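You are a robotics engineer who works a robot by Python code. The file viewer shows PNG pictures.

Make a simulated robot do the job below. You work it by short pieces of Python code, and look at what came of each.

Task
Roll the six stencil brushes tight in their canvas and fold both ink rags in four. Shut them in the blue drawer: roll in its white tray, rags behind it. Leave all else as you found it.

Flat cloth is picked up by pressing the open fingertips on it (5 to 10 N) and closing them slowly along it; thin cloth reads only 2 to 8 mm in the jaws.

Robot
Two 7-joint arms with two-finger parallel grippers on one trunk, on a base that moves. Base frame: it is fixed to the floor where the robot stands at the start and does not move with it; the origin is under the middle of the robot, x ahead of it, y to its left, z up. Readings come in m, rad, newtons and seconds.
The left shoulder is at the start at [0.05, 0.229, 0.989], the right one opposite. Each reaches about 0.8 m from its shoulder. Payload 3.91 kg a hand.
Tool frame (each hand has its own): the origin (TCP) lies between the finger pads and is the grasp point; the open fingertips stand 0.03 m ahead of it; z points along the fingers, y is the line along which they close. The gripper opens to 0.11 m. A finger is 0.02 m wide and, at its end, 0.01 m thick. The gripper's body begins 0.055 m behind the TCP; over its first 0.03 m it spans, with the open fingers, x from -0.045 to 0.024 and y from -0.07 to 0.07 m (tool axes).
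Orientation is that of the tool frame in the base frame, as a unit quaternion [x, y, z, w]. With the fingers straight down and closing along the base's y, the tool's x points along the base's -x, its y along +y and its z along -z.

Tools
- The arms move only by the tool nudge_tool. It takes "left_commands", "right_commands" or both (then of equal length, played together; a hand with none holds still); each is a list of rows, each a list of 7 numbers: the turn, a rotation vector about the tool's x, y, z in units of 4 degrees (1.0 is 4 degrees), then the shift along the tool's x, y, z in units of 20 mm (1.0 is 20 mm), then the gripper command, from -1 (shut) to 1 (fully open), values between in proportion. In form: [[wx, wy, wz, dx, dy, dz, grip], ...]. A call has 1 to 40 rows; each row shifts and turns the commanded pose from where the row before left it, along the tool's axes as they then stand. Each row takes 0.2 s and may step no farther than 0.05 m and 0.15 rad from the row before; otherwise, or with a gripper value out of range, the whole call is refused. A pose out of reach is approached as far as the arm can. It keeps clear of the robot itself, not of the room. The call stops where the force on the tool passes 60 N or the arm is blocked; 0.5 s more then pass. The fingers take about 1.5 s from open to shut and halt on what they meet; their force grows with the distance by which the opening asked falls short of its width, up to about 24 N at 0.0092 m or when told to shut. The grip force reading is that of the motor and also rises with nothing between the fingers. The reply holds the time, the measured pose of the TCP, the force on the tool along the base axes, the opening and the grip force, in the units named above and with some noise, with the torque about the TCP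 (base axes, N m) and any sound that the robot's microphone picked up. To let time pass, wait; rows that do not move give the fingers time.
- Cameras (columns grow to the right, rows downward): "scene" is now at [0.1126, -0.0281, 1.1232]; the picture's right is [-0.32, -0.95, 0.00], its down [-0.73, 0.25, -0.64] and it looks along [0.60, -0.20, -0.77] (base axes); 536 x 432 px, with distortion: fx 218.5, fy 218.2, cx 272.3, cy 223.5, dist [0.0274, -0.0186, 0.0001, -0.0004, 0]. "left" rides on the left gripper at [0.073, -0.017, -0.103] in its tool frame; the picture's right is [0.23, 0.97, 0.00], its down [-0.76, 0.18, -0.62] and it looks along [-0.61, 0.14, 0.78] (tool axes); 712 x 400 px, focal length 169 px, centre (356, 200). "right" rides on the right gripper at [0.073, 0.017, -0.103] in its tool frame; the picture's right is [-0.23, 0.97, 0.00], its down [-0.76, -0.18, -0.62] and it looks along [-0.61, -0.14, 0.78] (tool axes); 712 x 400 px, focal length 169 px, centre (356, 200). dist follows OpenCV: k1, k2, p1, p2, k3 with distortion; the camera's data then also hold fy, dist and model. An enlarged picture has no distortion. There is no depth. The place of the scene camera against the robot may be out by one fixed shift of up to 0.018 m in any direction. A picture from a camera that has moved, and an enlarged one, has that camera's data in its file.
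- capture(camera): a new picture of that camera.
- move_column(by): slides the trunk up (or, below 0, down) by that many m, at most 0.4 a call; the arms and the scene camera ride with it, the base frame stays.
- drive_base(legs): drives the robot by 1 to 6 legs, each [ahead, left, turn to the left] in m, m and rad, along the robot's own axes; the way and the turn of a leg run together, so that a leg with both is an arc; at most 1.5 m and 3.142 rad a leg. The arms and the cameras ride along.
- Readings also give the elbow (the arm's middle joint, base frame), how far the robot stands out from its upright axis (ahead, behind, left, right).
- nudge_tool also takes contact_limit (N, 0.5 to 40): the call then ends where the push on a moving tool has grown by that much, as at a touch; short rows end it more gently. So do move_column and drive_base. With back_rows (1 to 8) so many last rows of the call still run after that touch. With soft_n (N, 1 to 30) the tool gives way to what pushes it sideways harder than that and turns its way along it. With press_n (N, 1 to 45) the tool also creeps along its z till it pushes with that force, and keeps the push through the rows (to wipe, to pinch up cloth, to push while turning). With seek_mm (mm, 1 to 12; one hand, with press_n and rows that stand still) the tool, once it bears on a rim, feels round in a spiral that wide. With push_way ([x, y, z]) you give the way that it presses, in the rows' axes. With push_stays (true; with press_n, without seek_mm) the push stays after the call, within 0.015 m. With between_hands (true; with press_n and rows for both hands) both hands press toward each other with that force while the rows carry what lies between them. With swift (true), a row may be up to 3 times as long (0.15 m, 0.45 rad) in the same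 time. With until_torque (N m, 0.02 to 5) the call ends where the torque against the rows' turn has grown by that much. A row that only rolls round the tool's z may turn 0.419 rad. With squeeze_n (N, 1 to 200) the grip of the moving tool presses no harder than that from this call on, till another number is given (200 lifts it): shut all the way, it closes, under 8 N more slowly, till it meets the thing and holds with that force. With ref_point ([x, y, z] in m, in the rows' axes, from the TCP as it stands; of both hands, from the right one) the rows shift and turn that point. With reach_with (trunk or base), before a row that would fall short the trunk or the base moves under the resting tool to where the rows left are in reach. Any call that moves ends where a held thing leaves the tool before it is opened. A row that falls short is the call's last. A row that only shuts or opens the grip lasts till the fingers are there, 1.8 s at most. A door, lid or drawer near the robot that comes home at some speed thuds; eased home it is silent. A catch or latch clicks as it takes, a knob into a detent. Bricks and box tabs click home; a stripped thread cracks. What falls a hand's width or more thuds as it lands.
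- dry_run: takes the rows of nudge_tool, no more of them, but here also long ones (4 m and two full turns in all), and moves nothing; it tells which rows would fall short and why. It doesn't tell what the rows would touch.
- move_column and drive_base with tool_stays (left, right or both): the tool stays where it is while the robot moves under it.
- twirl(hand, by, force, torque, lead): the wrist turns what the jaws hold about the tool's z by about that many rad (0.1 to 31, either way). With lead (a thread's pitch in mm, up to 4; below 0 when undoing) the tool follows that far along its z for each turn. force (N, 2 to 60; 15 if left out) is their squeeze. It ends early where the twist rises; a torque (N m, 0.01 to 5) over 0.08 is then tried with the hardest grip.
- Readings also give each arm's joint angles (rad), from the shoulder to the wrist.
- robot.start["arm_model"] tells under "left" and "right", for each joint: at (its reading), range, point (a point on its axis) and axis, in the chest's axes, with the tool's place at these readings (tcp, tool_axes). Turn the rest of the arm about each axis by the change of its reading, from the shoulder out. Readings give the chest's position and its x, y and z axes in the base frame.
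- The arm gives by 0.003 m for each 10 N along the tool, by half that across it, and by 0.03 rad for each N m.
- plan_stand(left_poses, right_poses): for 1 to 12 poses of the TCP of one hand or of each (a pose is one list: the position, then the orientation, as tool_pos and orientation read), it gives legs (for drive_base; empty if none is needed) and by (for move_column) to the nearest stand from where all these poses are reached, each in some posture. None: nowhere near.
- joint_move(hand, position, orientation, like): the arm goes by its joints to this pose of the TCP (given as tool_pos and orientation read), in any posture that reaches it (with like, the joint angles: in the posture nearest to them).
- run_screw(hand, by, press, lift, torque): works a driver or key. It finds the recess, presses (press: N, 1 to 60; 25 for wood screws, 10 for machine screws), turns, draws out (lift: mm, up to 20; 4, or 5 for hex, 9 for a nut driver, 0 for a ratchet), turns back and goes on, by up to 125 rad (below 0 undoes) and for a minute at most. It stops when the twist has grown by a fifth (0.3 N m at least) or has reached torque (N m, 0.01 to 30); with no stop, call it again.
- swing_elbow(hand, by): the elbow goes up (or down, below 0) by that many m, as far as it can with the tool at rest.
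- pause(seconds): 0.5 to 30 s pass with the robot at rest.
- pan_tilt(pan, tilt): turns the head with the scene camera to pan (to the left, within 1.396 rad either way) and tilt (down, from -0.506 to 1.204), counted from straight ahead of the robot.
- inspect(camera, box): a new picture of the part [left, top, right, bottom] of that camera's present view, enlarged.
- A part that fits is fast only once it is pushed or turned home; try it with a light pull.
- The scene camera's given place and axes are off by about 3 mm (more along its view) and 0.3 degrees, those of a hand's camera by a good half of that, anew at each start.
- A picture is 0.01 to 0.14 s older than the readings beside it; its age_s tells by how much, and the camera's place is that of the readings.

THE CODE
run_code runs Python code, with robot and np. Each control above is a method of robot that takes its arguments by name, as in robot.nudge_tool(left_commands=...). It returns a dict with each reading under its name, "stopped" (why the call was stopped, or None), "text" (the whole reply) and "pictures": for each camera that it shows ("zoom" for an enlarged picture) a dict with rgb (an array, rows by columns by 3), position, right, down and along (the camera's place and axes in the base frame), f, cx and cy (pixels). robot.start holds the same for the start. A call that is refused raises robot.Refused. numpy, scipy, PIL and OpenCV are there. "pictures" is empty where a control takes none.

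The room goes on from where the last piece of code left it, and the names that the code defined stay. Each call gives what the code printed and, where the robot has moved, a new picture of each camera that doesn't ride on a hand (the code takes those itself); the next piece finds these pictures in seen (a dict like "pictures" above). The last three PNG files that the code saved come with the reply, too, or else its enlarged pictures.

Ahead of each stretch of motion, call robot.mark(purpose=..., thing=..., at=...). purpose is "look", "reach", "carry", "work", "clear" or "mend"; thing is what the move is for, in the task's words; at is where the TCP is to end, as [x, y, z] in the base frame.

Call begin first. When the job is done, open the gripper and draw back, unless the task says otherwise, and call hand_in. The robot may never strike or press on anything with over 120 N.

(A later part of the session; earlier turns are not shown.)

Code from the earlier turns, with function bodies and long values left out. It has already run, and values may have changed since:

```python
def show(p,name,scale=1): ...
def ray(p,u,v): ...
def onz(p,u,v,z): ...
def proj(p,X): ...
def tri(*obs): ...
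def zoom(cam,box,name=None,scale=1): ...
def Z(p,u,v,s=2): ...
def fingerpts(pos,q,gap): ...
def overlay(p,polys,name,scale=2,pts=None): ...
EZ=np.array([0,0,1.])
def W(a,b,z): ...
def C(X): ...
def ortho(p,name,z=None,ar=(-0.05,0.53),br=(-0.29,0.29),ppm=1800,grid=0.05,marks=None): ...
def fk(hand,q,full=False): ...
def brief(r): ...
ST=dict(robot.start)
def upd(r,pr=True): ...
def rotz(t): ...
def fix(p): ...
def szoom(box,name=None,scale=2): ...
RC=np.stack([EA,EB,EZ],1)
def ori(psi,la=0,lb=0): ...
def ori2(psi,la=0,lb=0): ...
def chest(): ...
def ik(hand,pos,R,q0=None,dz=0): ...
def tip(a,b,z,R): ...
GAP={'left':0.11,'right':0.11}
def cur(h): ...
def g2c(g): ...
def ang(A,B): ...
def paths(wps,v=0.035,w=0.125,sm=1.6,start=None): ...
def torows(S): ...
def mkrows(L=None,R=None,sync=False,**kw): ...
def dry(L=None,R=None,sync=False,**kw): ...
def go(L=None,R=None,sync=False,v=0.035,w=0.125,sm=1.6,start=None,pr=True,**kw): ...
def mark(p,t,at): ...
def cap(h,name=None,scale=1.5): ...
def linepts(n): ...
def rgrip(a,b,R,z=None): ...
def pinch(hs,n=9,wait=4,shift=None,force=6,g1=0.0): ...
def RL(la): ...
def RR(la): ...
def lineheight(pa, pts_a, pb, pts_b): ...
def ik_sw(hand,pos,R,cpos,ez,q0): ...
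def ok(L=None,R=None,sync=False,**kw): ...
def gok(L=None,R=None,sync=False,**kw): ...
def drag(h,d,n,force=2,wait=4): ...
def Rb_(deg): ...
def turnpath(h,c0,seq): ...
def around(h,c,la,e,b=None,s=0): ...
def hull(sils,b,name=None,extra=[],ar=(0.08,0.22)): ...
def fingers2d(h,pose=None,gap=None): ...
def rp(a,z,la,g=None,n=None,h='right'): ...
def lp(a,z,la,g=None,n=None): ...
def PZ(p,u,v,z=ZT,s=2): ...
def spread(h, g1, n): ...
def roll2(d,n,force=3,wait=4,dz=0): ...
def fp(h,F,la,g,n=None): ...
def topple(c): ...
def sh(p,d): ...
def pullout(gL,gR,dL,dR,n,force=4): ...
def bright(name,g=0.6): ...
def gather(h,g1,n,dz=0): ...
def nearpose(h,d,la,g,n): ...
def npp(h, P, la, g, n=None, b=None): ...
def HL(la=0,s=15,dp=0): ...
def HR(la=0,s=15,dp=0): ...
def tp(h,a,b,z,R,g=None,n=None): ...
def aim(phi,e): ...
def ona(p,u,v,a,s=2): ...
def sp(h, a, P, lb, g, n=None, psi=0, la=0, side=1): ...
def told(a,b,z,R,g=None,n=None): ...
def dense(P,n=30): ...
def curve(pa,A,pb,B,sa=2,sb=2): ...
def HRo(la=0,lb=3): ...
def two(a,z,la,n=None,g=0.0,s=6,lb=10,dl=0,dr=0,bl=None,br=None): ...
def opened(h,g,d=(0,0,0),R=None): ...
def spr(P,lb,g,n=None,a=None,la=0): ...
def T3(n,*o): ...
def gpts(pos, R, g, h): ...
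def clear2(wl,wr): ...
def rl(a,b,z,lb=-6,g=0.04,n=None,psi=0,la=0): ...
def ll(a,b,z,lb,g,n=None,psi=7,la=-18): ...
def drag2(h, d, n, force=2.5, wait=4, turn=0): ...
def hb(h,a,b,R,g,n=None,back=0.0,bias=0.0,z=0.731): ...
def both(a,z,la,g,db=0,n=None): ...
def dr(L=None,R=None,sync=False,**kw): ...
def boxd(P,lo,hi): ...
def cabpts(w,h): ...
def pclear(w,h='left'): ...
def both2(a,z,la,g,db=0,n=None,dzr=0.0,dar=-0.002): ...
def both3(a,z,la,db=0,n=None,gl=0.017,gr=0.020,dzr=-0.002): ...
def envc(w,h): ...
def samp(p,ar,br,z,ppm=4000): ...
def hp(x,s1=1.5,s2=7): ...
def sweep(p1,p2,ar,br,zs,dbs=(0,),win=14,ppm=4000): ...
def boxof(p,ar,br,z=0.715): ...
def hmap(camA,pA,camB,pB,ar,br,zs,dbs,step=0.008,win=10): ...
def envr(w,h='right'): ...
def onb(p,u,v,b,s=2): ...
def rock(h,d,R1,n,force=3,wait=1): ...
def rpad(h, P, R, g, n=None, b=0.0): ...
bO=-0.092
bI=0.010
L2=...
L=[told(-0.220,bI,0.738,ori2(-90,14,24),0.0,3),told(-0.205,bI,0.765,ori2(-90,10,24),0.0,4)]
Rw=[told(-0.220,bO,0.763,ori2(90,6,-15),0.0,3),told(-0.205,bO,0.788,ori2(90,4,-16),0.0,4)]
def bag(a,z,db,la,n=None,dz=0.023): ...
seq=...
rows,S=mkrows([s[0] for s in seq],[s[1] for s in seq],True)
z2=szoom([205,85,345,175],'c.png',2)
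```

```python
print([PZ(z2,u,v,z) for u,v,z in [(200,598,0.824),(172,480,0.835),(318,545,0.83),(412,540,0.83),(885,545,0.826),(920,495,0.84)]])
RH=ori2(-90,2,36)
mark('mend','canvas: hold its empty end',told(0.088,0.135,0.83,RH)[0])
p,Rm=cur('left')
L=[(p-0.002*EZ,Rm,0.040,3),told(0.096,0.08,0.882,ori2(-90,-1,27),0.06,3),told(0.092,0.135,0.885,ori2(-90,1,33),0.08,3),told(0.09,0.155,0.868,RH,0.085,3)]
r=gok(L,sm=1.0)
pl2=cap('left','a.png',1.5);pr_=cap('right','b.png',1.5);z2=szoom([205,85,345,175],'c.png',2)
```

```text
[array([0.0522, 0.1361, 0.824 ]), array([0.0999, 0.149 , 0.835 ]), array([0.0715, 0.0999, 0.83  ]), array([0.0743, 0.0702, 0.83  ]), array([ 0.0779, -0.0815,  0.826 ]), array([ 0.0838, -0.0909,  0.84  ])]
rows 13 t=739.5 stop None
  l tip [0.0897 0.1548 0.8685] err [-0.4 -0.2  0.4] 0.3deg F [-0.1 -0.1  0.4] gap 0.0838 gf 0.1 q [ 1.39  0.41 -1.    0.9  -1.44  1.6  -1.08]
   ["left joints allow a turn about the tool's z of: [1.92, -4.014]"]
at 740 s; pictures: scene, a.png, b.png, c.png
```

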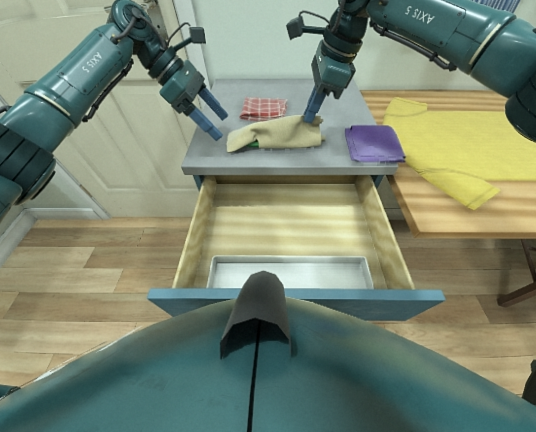

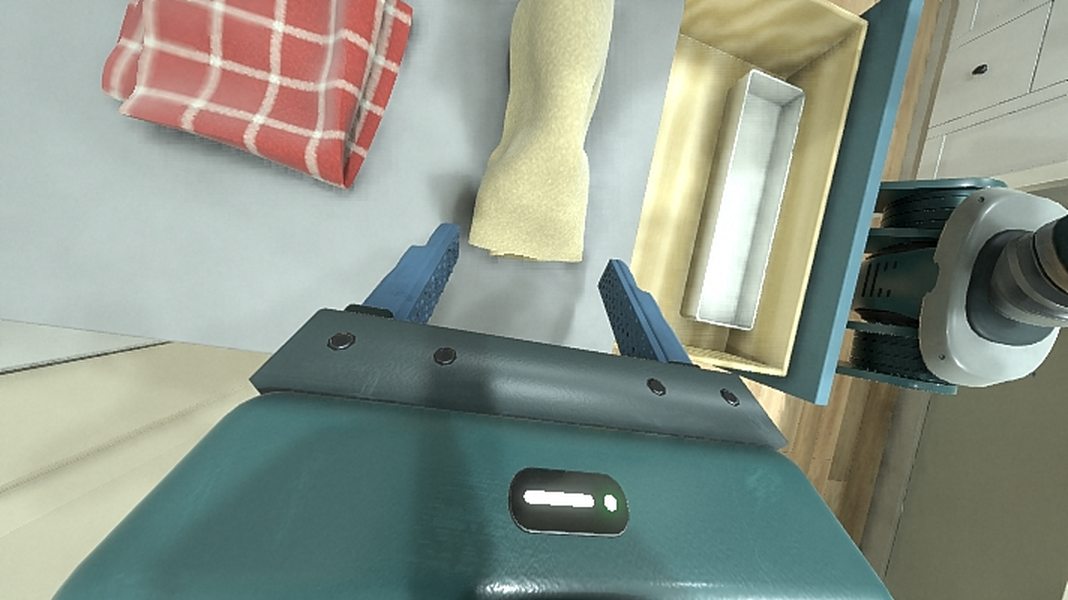

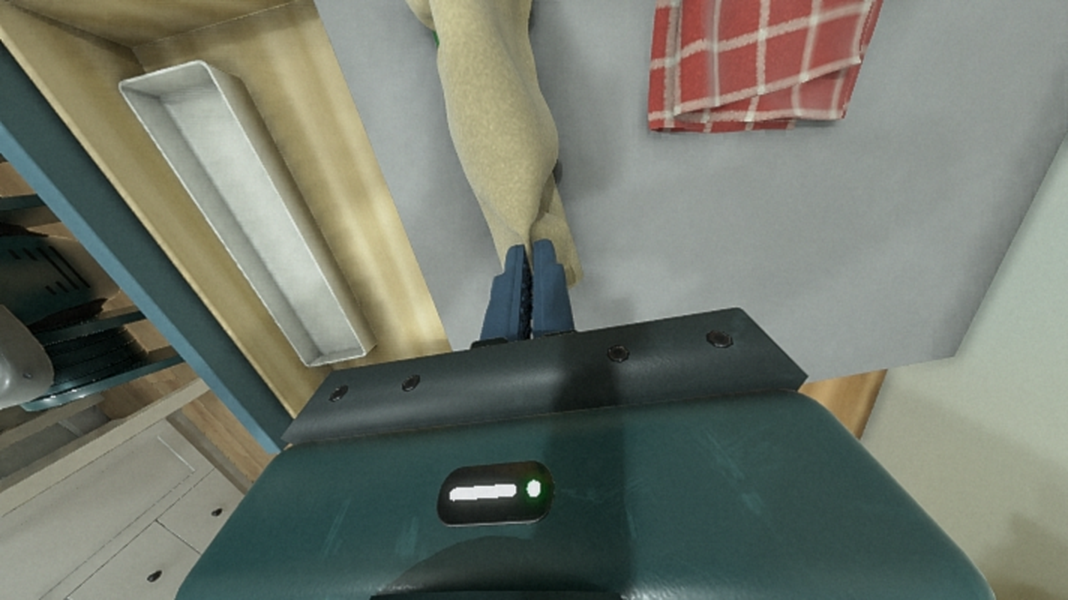

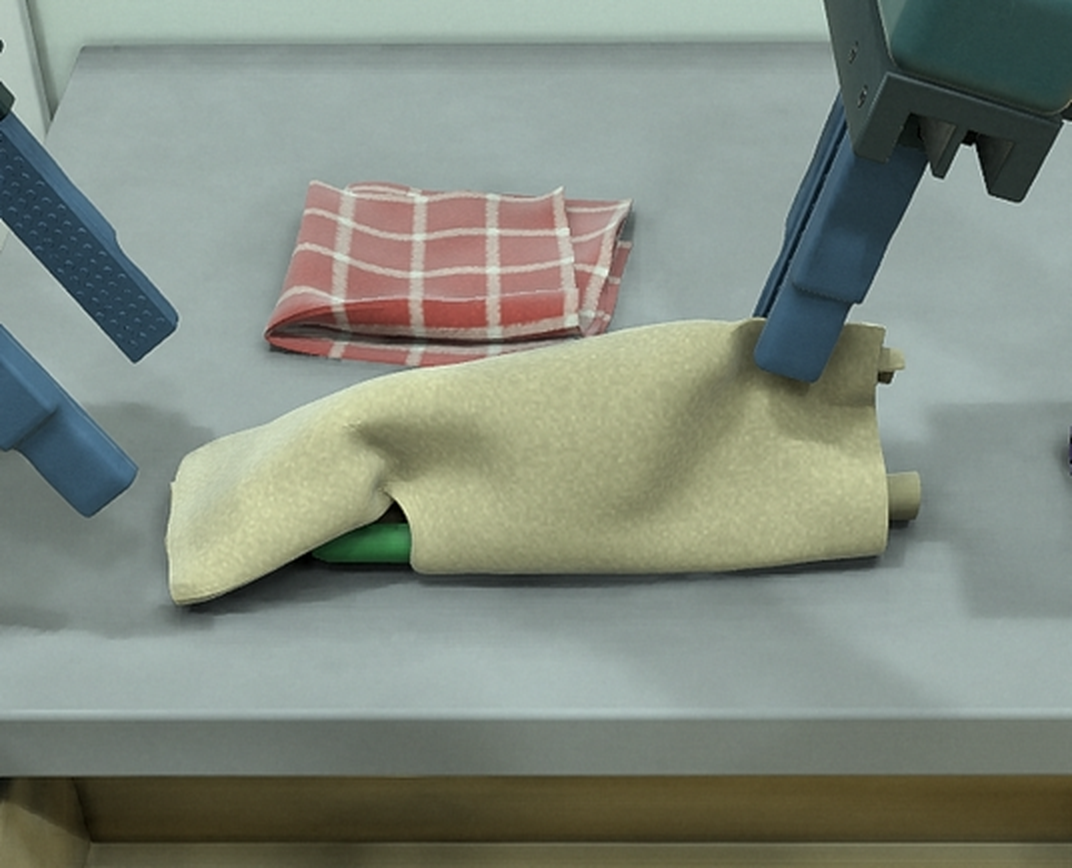

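```python
ortho(pl2,'a.png',z=0.829,ar=(0.0,0.16),br=(0.0,0.2),ppm=4500,grid=0.02)
z3=szoom([222,122,282,162],'b.png',2)
print(C(pl2['position']))
```

```text
[0.1115 0.175  1.0179]
at 740 s; pictures: a.png, b.png
```

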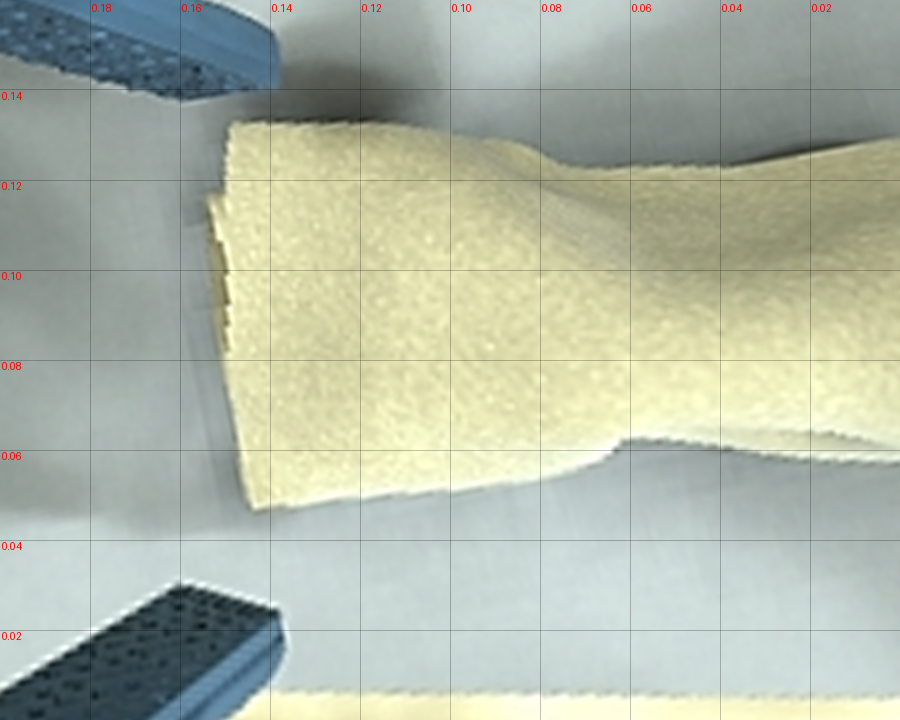

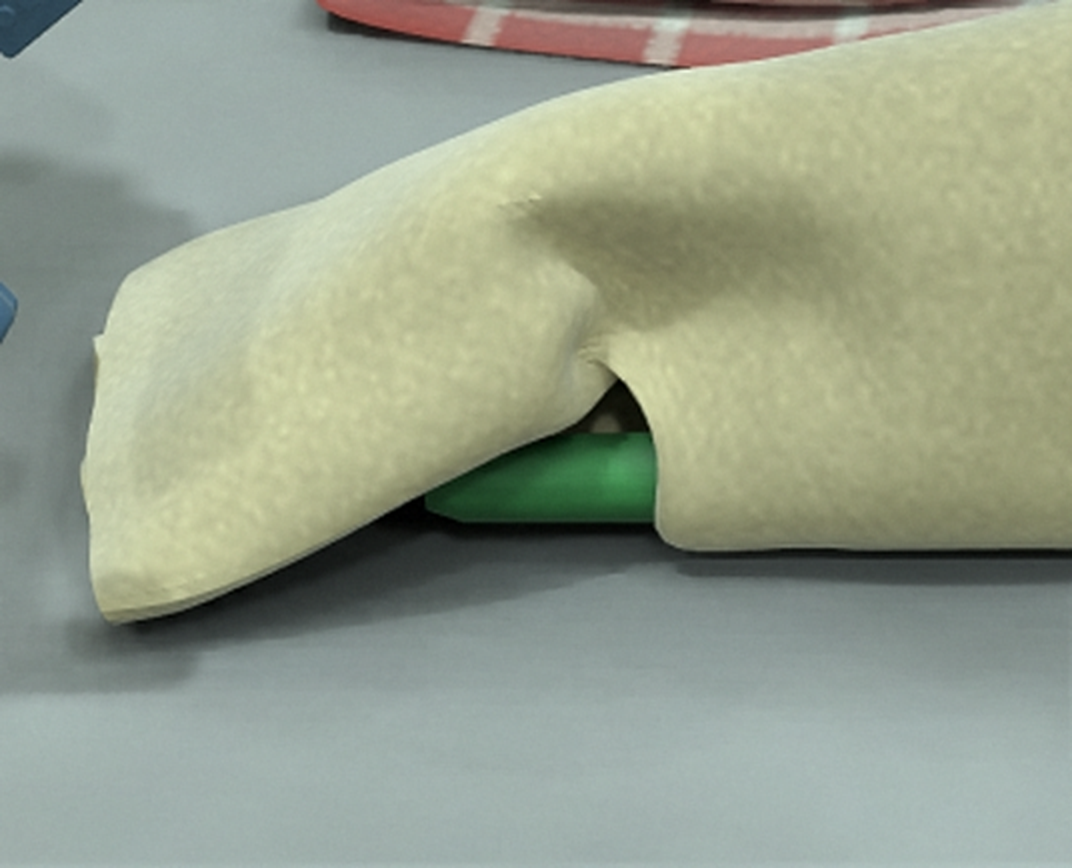

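```python
RH=ori2(-90,0,36)
L=[told(0.089,0.140,0.845,RH,0.099,3),told(0.089,0.131,0.8300,RH,0.099,3)]
r=gok(L,sm=0.8,squeeze_n=16)
L=[told(0.091,0.131,0.8295,RH,0.05,5),told(0.093,0.131,0.8295,RH,0.0,6),told(0.093,0.131,0.8295,RH,0.0,2)]
r=go(L,sm=0.5)
z2=szoom([205,85,345,175],'a.png',2)
r=go([told(0.095,0.146,0.834,RH,0.0,5)],sm=0.5,contact_limit=3)
z2=szoom([205,85,345,175],'b.png',2);pl2=cap('left','c.png',1.5)
```

```text
rows 7 t=741.2 stop None
  l tip [0.0888 0.1314 0.8297] err [ 0.   0.4 -0.4] 0.5deg F [ 0.4 -0.4  0.3] gap 0.0998 gf 0.0 q [ 1.32  0.39 -1.02  0.95 -1.47  1.51 -1.09]
   ["left joints allow a turn about the tool's z of: [1.92, -4.014]"]
rows 14 t=746.9 stop None
  l tip [0.0925 0.1307 0.8295] err [-0.6 -0.3 -0.1] 0.2deg F [-0.4 -0.8  2. ] gap 0.0065 gf 14.3 q [ 1.32  0.38 -1.02  0.94 -1.47  1.5  -1.09]
   ["left joints allow a turn about the tool's z of: [1.92, -4.014]"]
rows 6 t=748.6 stop None
  l tip [0.0957 0.1452 0.8336] err [ 0.7 -0.7 -0.5] 0.3deg F [ 0.1 -2.8  0.5] gap 0.0065 gf 14.7 q [ 1.33  0.4  -1.01  0.91 -1.46  1.52 -1.13]
   ["left joints allow a turn about the tool's z of: [1.745, -4.189]"]
at 749 s; pictures: scene, a.png, b.png, c.png
```

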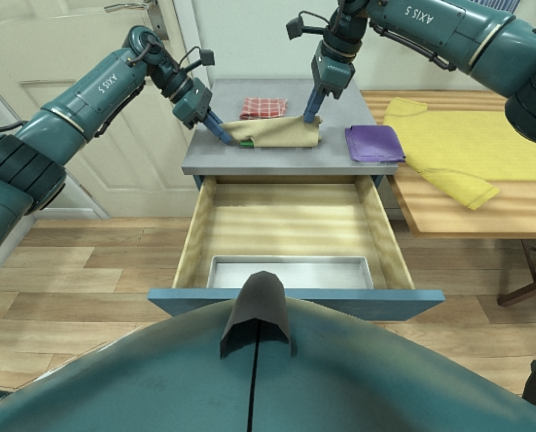

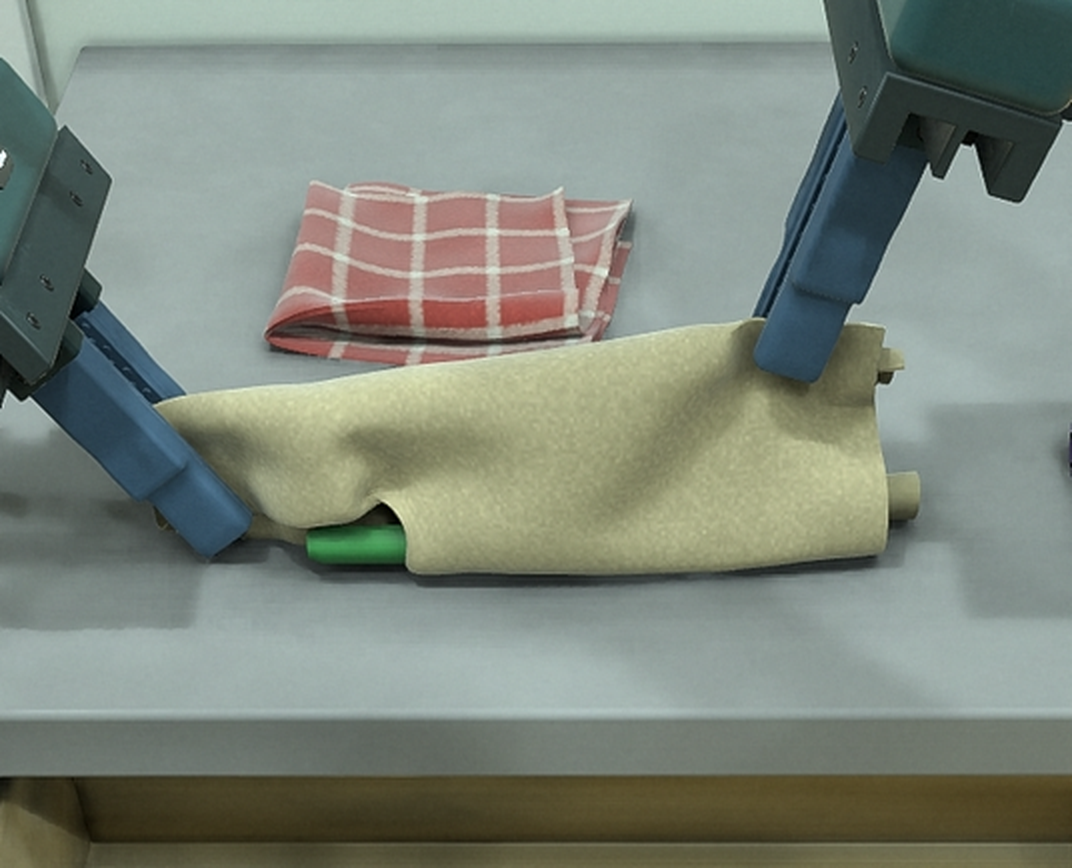

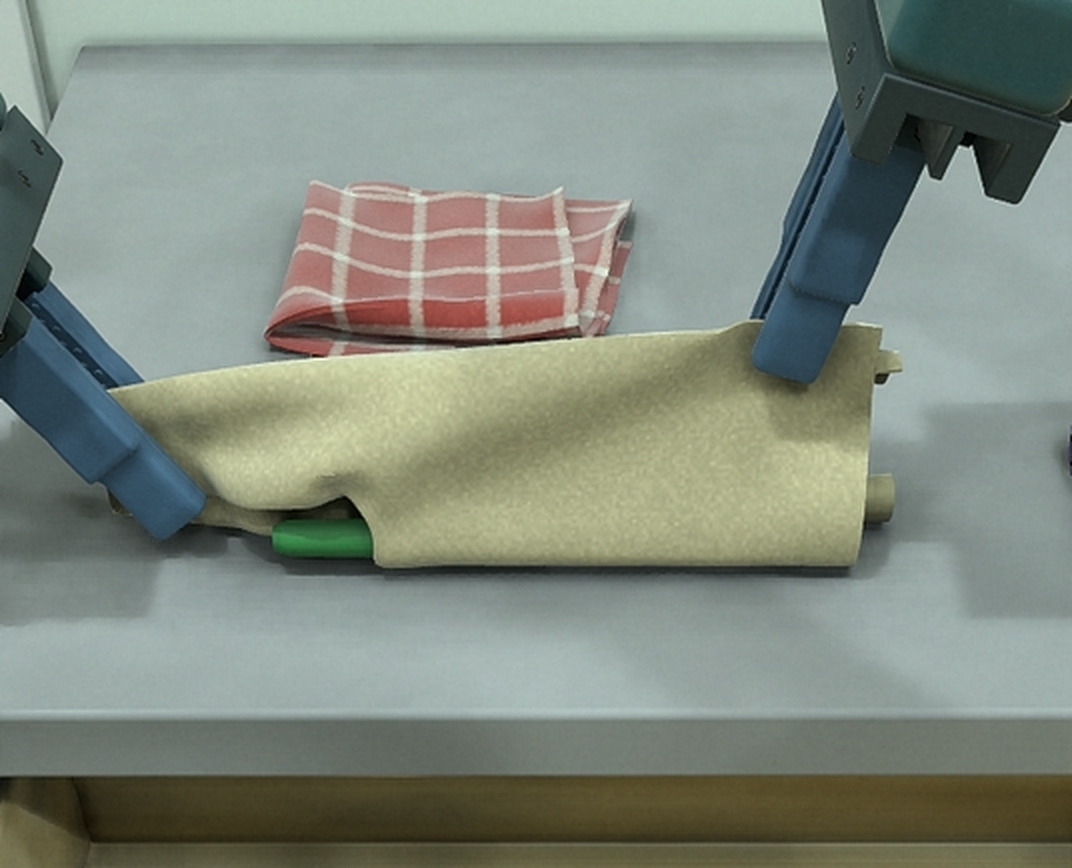

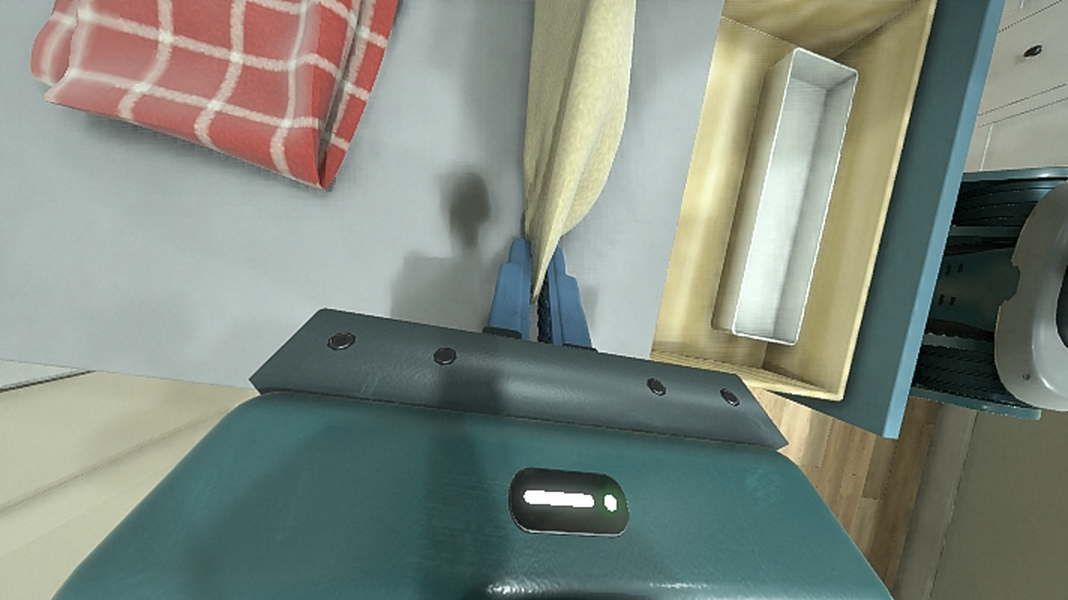

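```python
print(PZ(z2,274,539,0.830),PZ(z2,373,539,0.830))
p,Rm=cur('left');wl=(p,Rm,0.0065)
RQ=ori2(90,-32,-12)
for a_,b_ in[(0.070,0.131),(0.070,0.09)]:
    w=told(a_,b_,0.827,RQ,0.0);print(clear2(wl,w),ik('right',w[0],w[1])[1:])
mark('mend','green brush',told(0.07,0.13,0.827,RQ)[0])
Rw=[told(0.101,-0.037,0.860,ori2(90,-3,-16),0.0,3)]
r=gok(None,Rw,sm=0.5,pr=False)
Rw=[told(0.101,-0.037,0.860,ori2(90,-3,-16),0.016,2),told(0.10,-0.04,0.885,ori2(90,-6,-16),0.02,2),told(0.07,0.0,0.895,ori2(90,-18,-14),0.005,3),told(0.04,0.08,0.875,RQ,0.0,4),told(0.045,0.122,0.852,RQ,0.0,3)]
rows,S=mkrows(None,Rw,False,sm=1.0);print([min(clear2(wl,s)) for s in S['right']])
r=gok(None,Rw,sm=1.0)
z2=szoom([205,85,345,175],'a.png',2);pr_=cap('right','b.png',1.5)
```

```text
[0.0747 0.1141 0.83  ] [0.0747 0.0826 0.83  ]
(0.007, 0.007, 0.004) (np.float64(1.8571327491535315e-07), np.float64(8.04958953690489e-06))
(0.037, 0.037, 0.038) (np.float64(2.0369394397322087e-07), np.float64(8.31637343326742e-06))
[0.115, 0.115, 0.114, 0.115, 0.12, 0.115, 0.103, 0.094, 0.082, 0.07, 0.066, 0.065, 0.052, 0.042, 0.034, 0.027]
rows 15 t=753.7 stop None
  r tip [0.0446 0.1223 0.8522] err [-0.2  0.2  0.3] 0.4deg F [-1.  -0.4  0.5] gap 0.0000 gf 18.4 q [ 1.72  0.13 -1.69  1.46 -1.92  1.16 -0.18]
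   ["right joints allow a turn about the tool's z of: [3.665, -2.793]"]
at 754 s; pictures: scene, a.png, b.png
```

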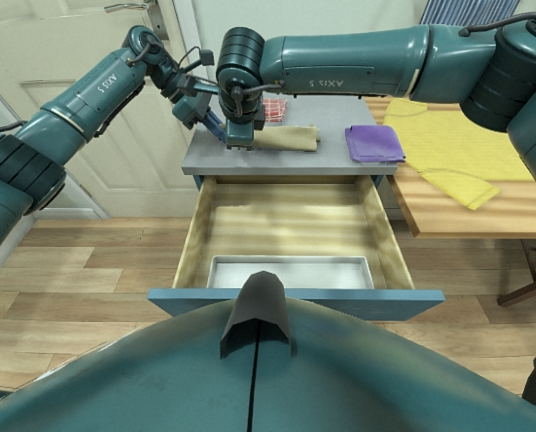

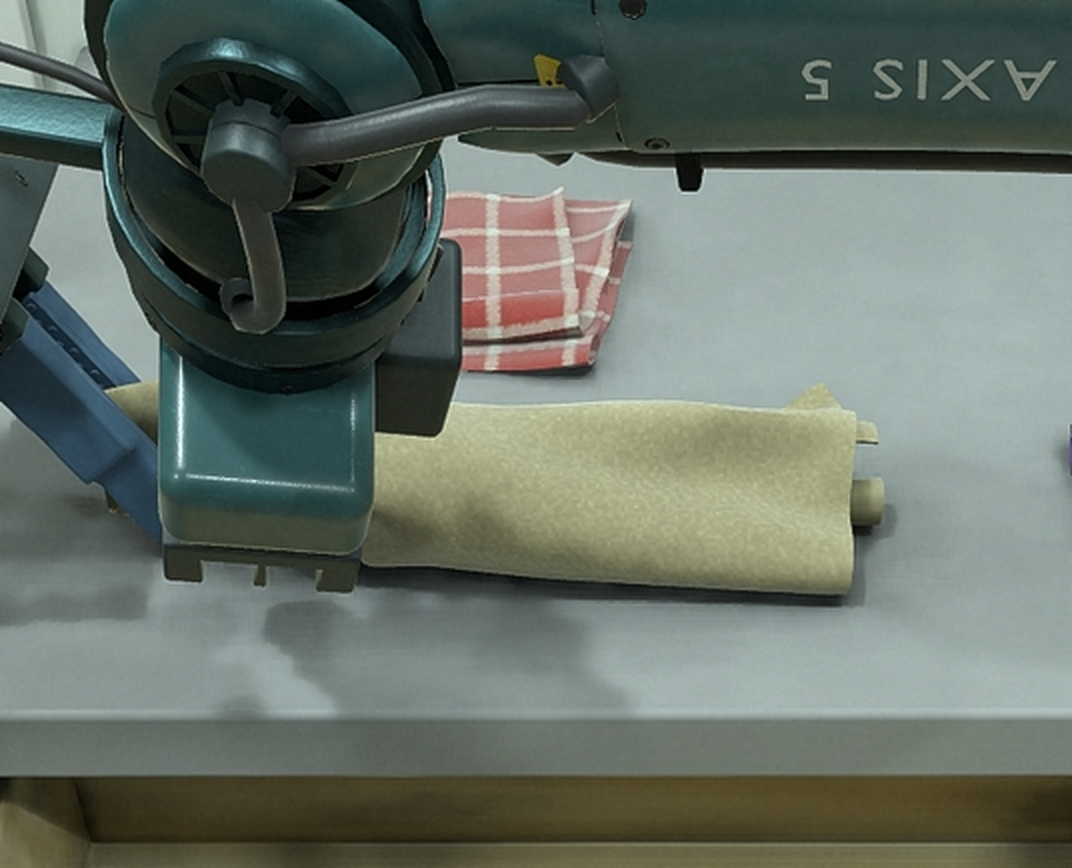

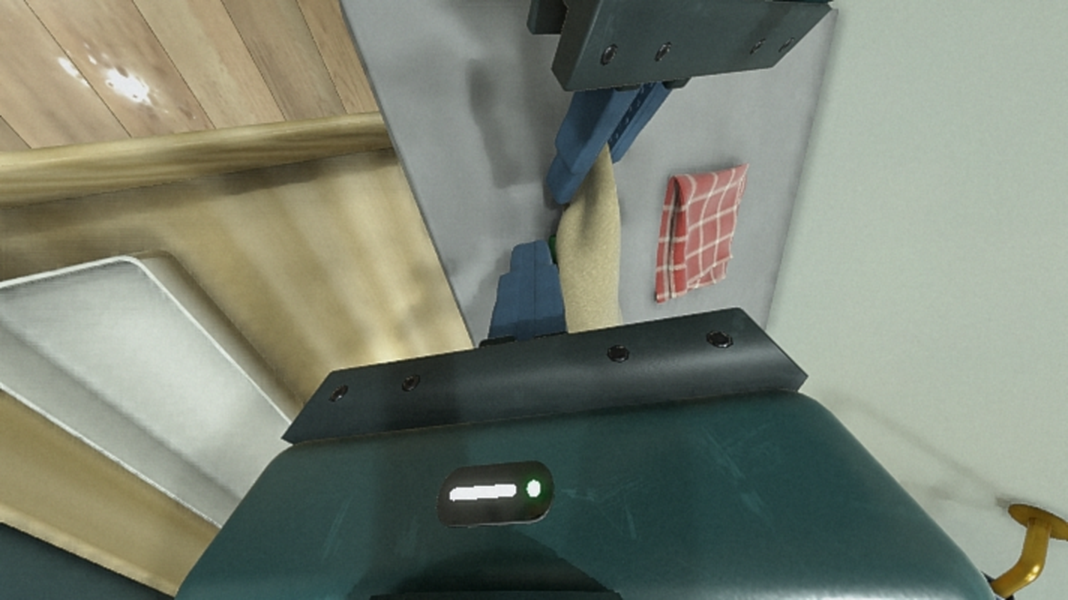

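```python
zr4=zoom('right',[325,105,425,195],'a.png',2)
print(C(pr_['position']))
```

```text
[-0.0178  0.166   0.9849]
at 754 s; pictures: a.png
```

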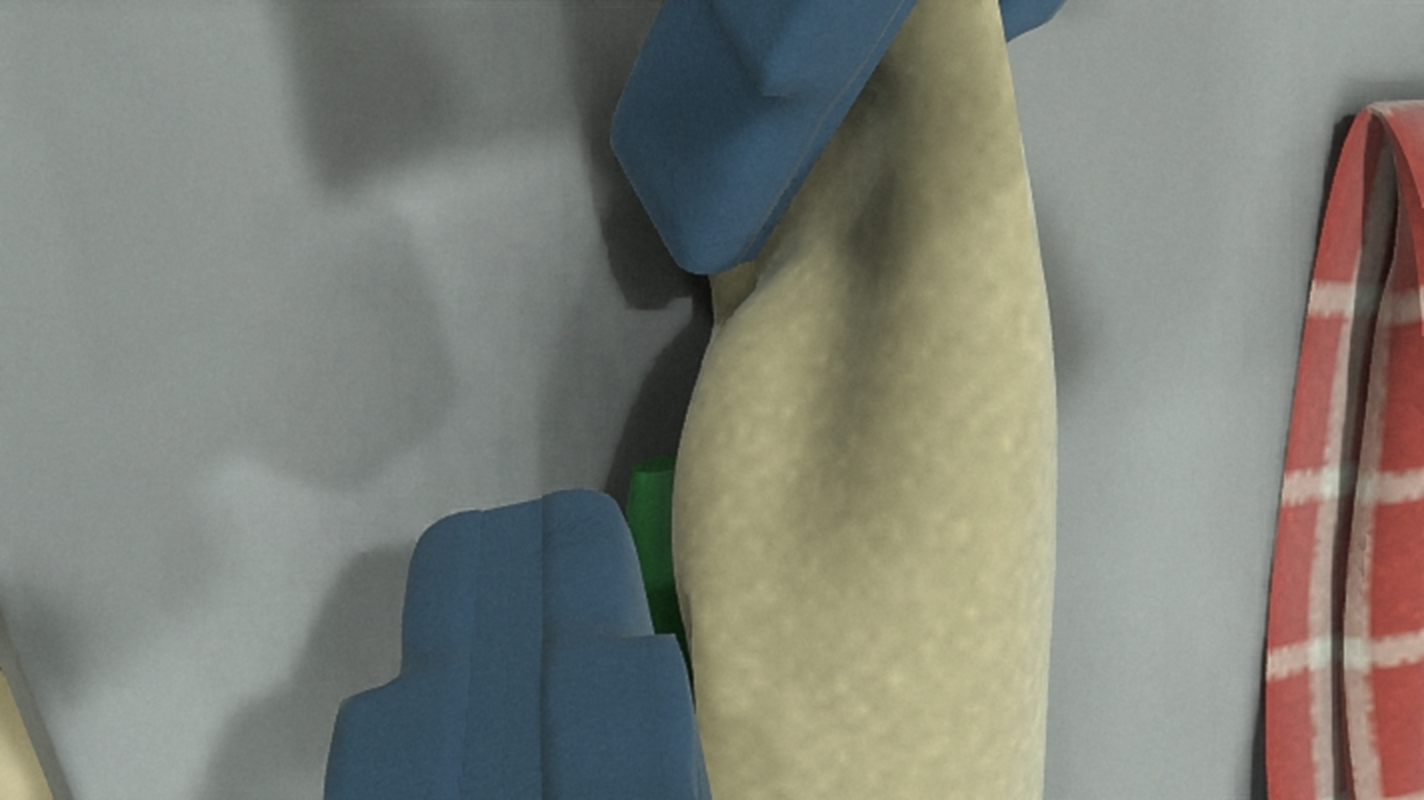

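```python
for z in(0.825,0.828,0.831): print(z,PZ(zr4,660,464,z))
print('left finger corners',PZ(zr4,690,272,0.836),PZ(zr4,612,140,0.825))
print('slab edge',PZ(pr_,400,160,0.8195,1.5),PZ(pr_,470,330,0.8195,1.5))
```

```text
0.825 [0.0767 0.1244 0.825 ]
0.828 [0.0749 0.1252 0.828 ]
0.831 [0.0731 0.126  0.831 ]
left finger corners [0.0785 0.1463 0.836 ] [0.0783 0.1609 0.825 ]
slab edge [-0.0031  0.1885  0.8195] [-0.002   0.0798  0.8195]
at 754 s; pictures: none, as the robot has not moved
```

```python
for lal,lbl in[(0,36),(10,40),(14,42)]:
    wl=told(0.099,0.147,0.835,ori2(-90,lal,lbl),0.0065)
    print(lal,lbl,ik('left',wl[0],wl[1])[0][3],[(la,lb,clear2(wl,told(0.072,0.1365,0.826,ori2(90,la,lb),0.0))) for la,lb in[(-20,-16),(-24,-18),(-20,-22)]])
```

```text
0 36 0.8844398969161945 [(-20, -16, (0.009, 0.009, 0.003)), (-24, -18, (0.015, 0.015, 0.004)), (-20, -22, (0.022, 0.022, 0.004))]
10 40 0.5463695348503383 [(-20, -16, (0.016, 0.016, 0.005)), (-24, -18, (0.023, 0.023, 0.005)), (-20, -22, (0.031, 0.031, 0.004))]
14 42 0.3088686653355036 [(-20, -16, (0.021, 0.021, 0.004)), (-24, -18, (0.027, 0.027, 0.005)), (-20, -22, (0.035, 0.035, 0.005))]
at 754 s; pictures: none, as the robot has not moved
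```

```python
RQ=ori2(90,-22,-18)
r=go([told(0.099,0.147,0.834,RH,0.0,3)],None,sm=0.5,squeeze_n=24,pr=False)
Rw=[told(0.058,0.136,0.838,ori2(90,-26,-16),0.0,3),told(0.070,0.139,0.8280,RQ,0.0,3)]
r=gok(None,Rw,sm=0.8)
zr4=zoom('right',[310,105,430,215],'a.png',2)
r=go(None,[told(0.0725,0.133,0.8275,RQ,0.0,2),told(0.074,0.120,0.8275,RQ,0.0,5)],sm=0.5,contact_limit=16)
print('left F',np.round(RC.T@np.array(ST['left_wrist_force']),1),ST['left_finger_gap'])
zr4=zoom('right',[310,105,430,215],'b.png',2);z2=szoom([205,105,325,175],'c.png',2)
```

```text
rows 7 t=756.8 stop None
  r tip [0.0706 0.1397 0.8283] err [0.5 0.6 0.2] 0.3deg F [-1.4 -0.5  0.5] gap 0.0000 gf 19.0 q [ 1.61  0.07 -1.61  1.18 -1.72  1.1  -0.46]
   ["right joints allow a turn about the tool's z of: [3.491, -2.443]"]
rows 8 t=758.7 stop None
  r tip [0.0735 0.1197 0.8278] err [-0.7 -0.4  0.2] 0.3deg F [-1.3  0.9  0.5] gap 0.0000 gf 19.1 q [ 1.61  0.13 -1.61  1.23 -1.72  1.1  -0.48]
   ["right joints allow a turn about the tool's z of: [3.491, -2.443]"]
left F [-0.  -1.7  0.1] 0.0063
at 759 s; pictures: scene, a.png, b.png, c.png
```

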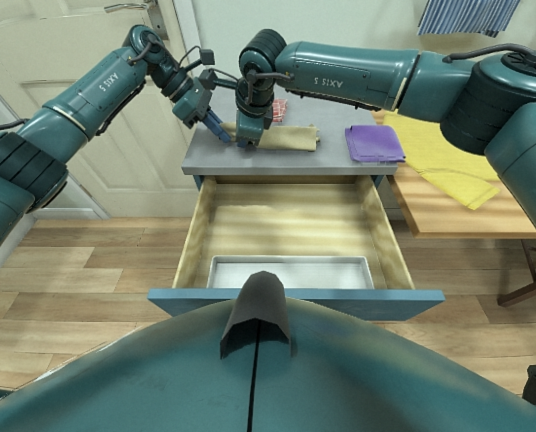

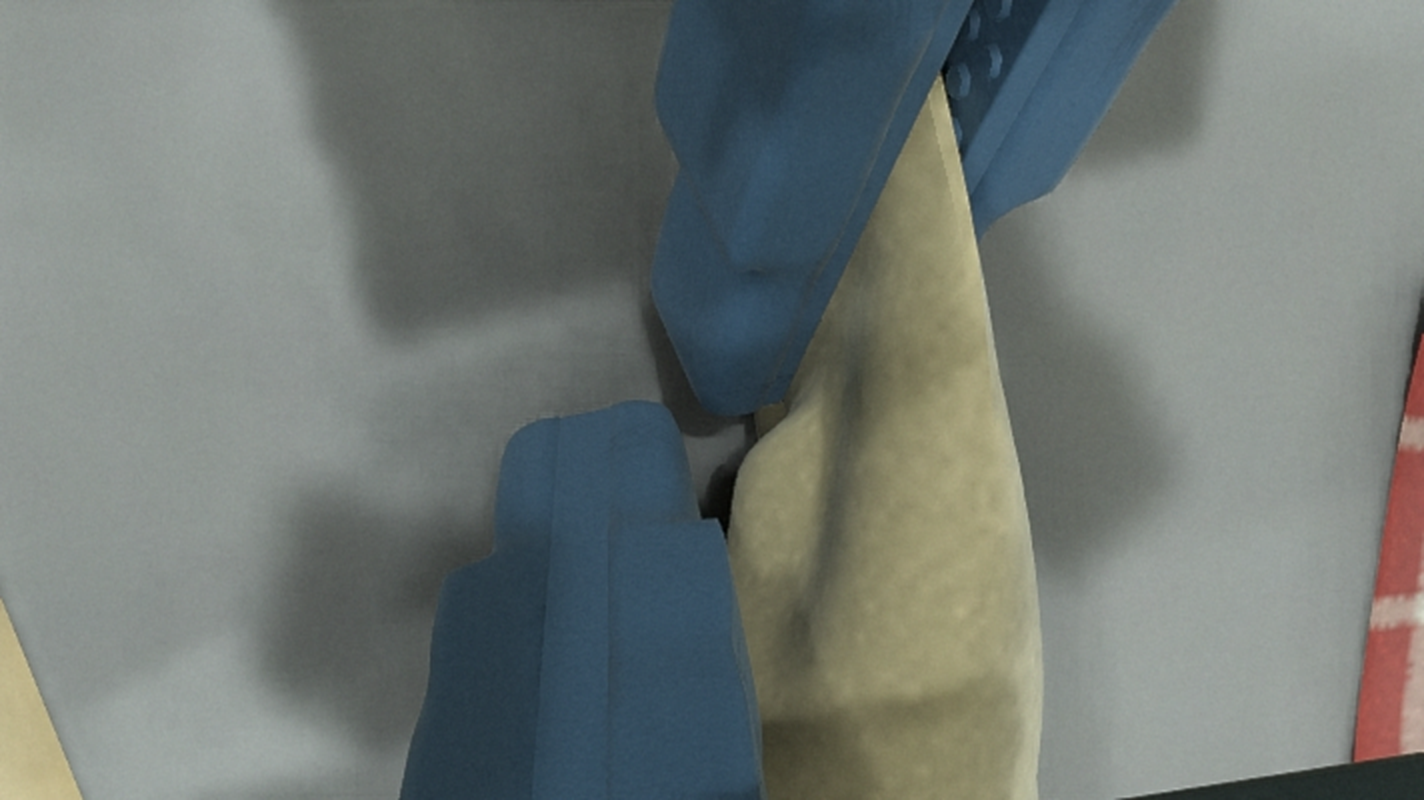

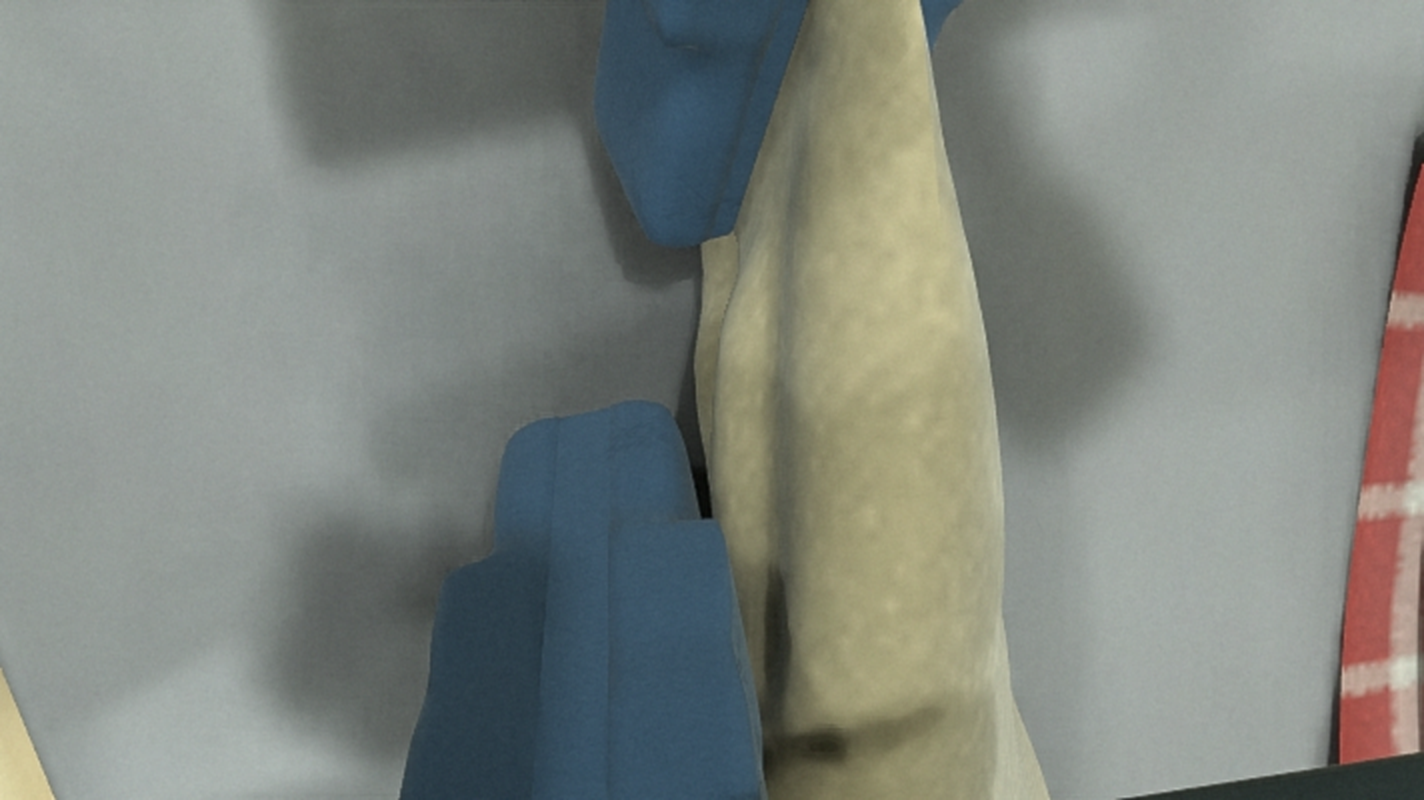

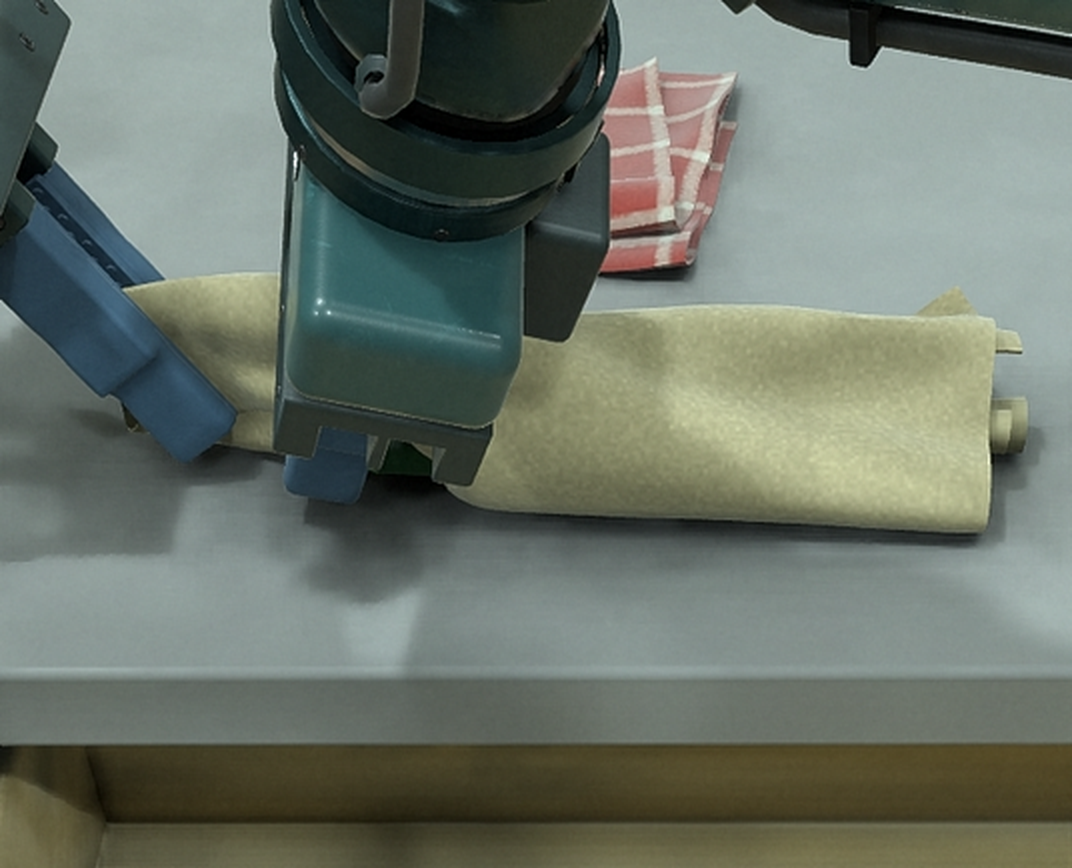

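```python
import linecache, inspect as _insp
z=szoom([205,85,345,175],'s.png')
pl=cap('left','l.png');pr_=cap('right','r.png')
for h in ('left','right'):
    p,Rm=cur(h);print(h,C(p+0.03*Rm[:,2]),GAP[h],ST[h+'_finger_gap'])
```

```text
left [0.0988 0.1468 0.8334] 0.0 0.0063
right [0.0735 0.1197 0.8278] 0.0 0.0
at 759 s; pictures: s.png, l.png, r.png
```

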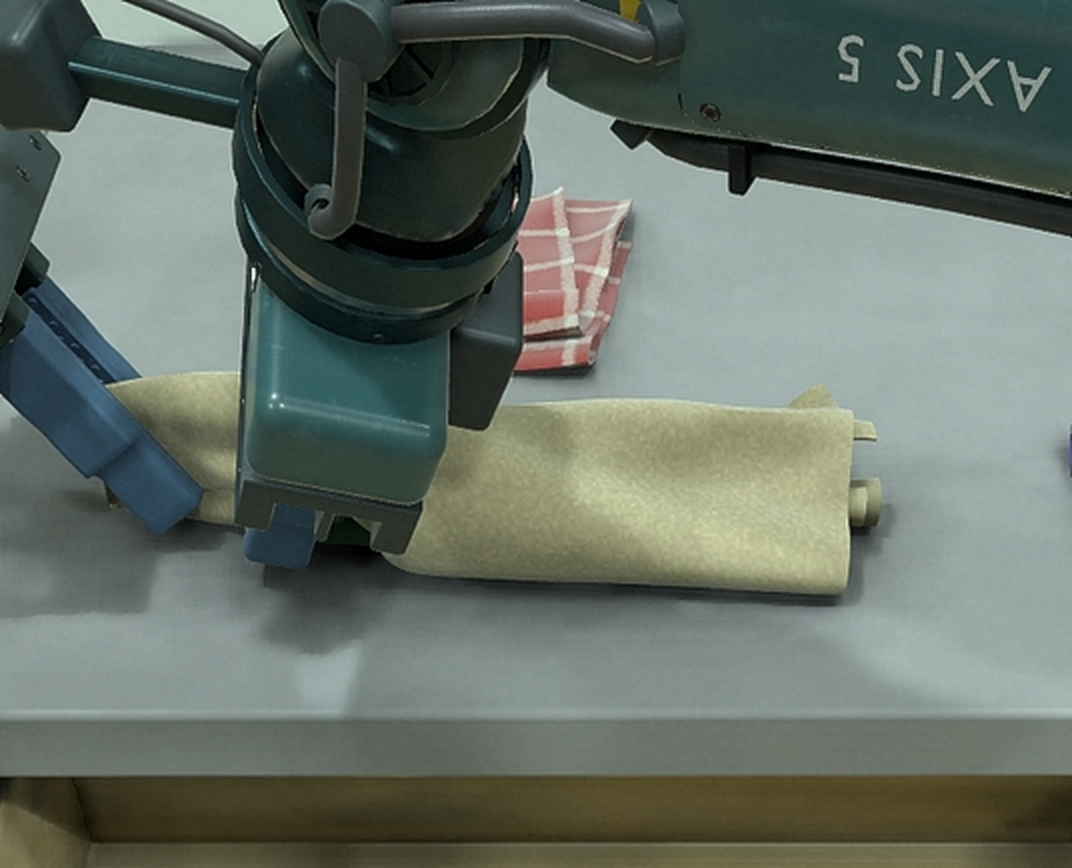

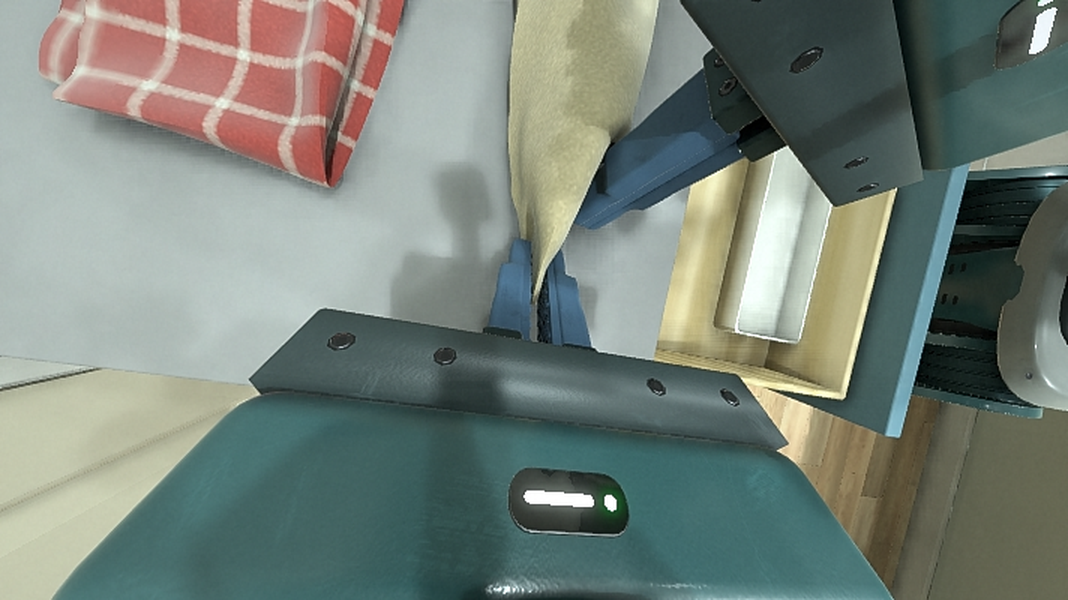

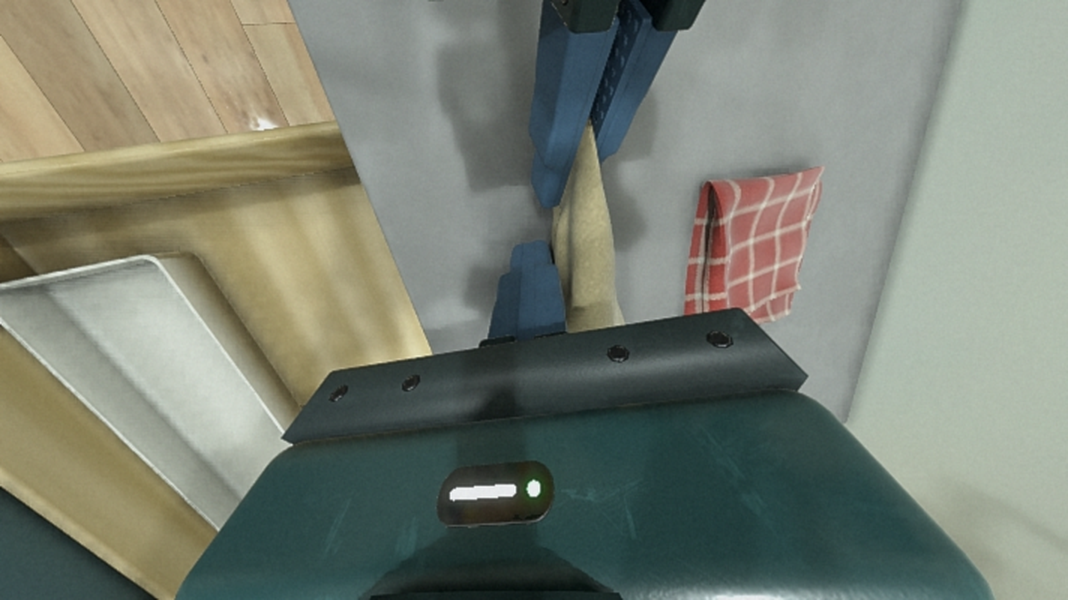

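```python
mark('mend','green brush handle poking through the canvas',tip(0.0745,0.100,0.8278,RQ))
r=go(R=[told(0.0745,0.100,0.8278,RQ,0.0,6)],contact_limit=16)
GAP['right']=0.0
z=szoom([205,85,345,175],'s.png')
pl=cap('left','l.png')
zoom('left',[330,30,470,170],'lz.png',1.5)
```

```text
rows 8 t=760.7 stop None
  r tip [0.075  0.0998 0.8279] err [ 0.8 -0.2  0.2] 0.7deg F [-1.3 -0.   0.4] gap 0.0000 gf 18.7 q [ 1.61  0.18 -1.61  1.26 -1.71  1.1  -0.51]
   ["right joints allow a turn about the tool's z of: [3.491, -2.443]"]
at 761 s; pictures: scene, s.png, l.png, lz.png
```

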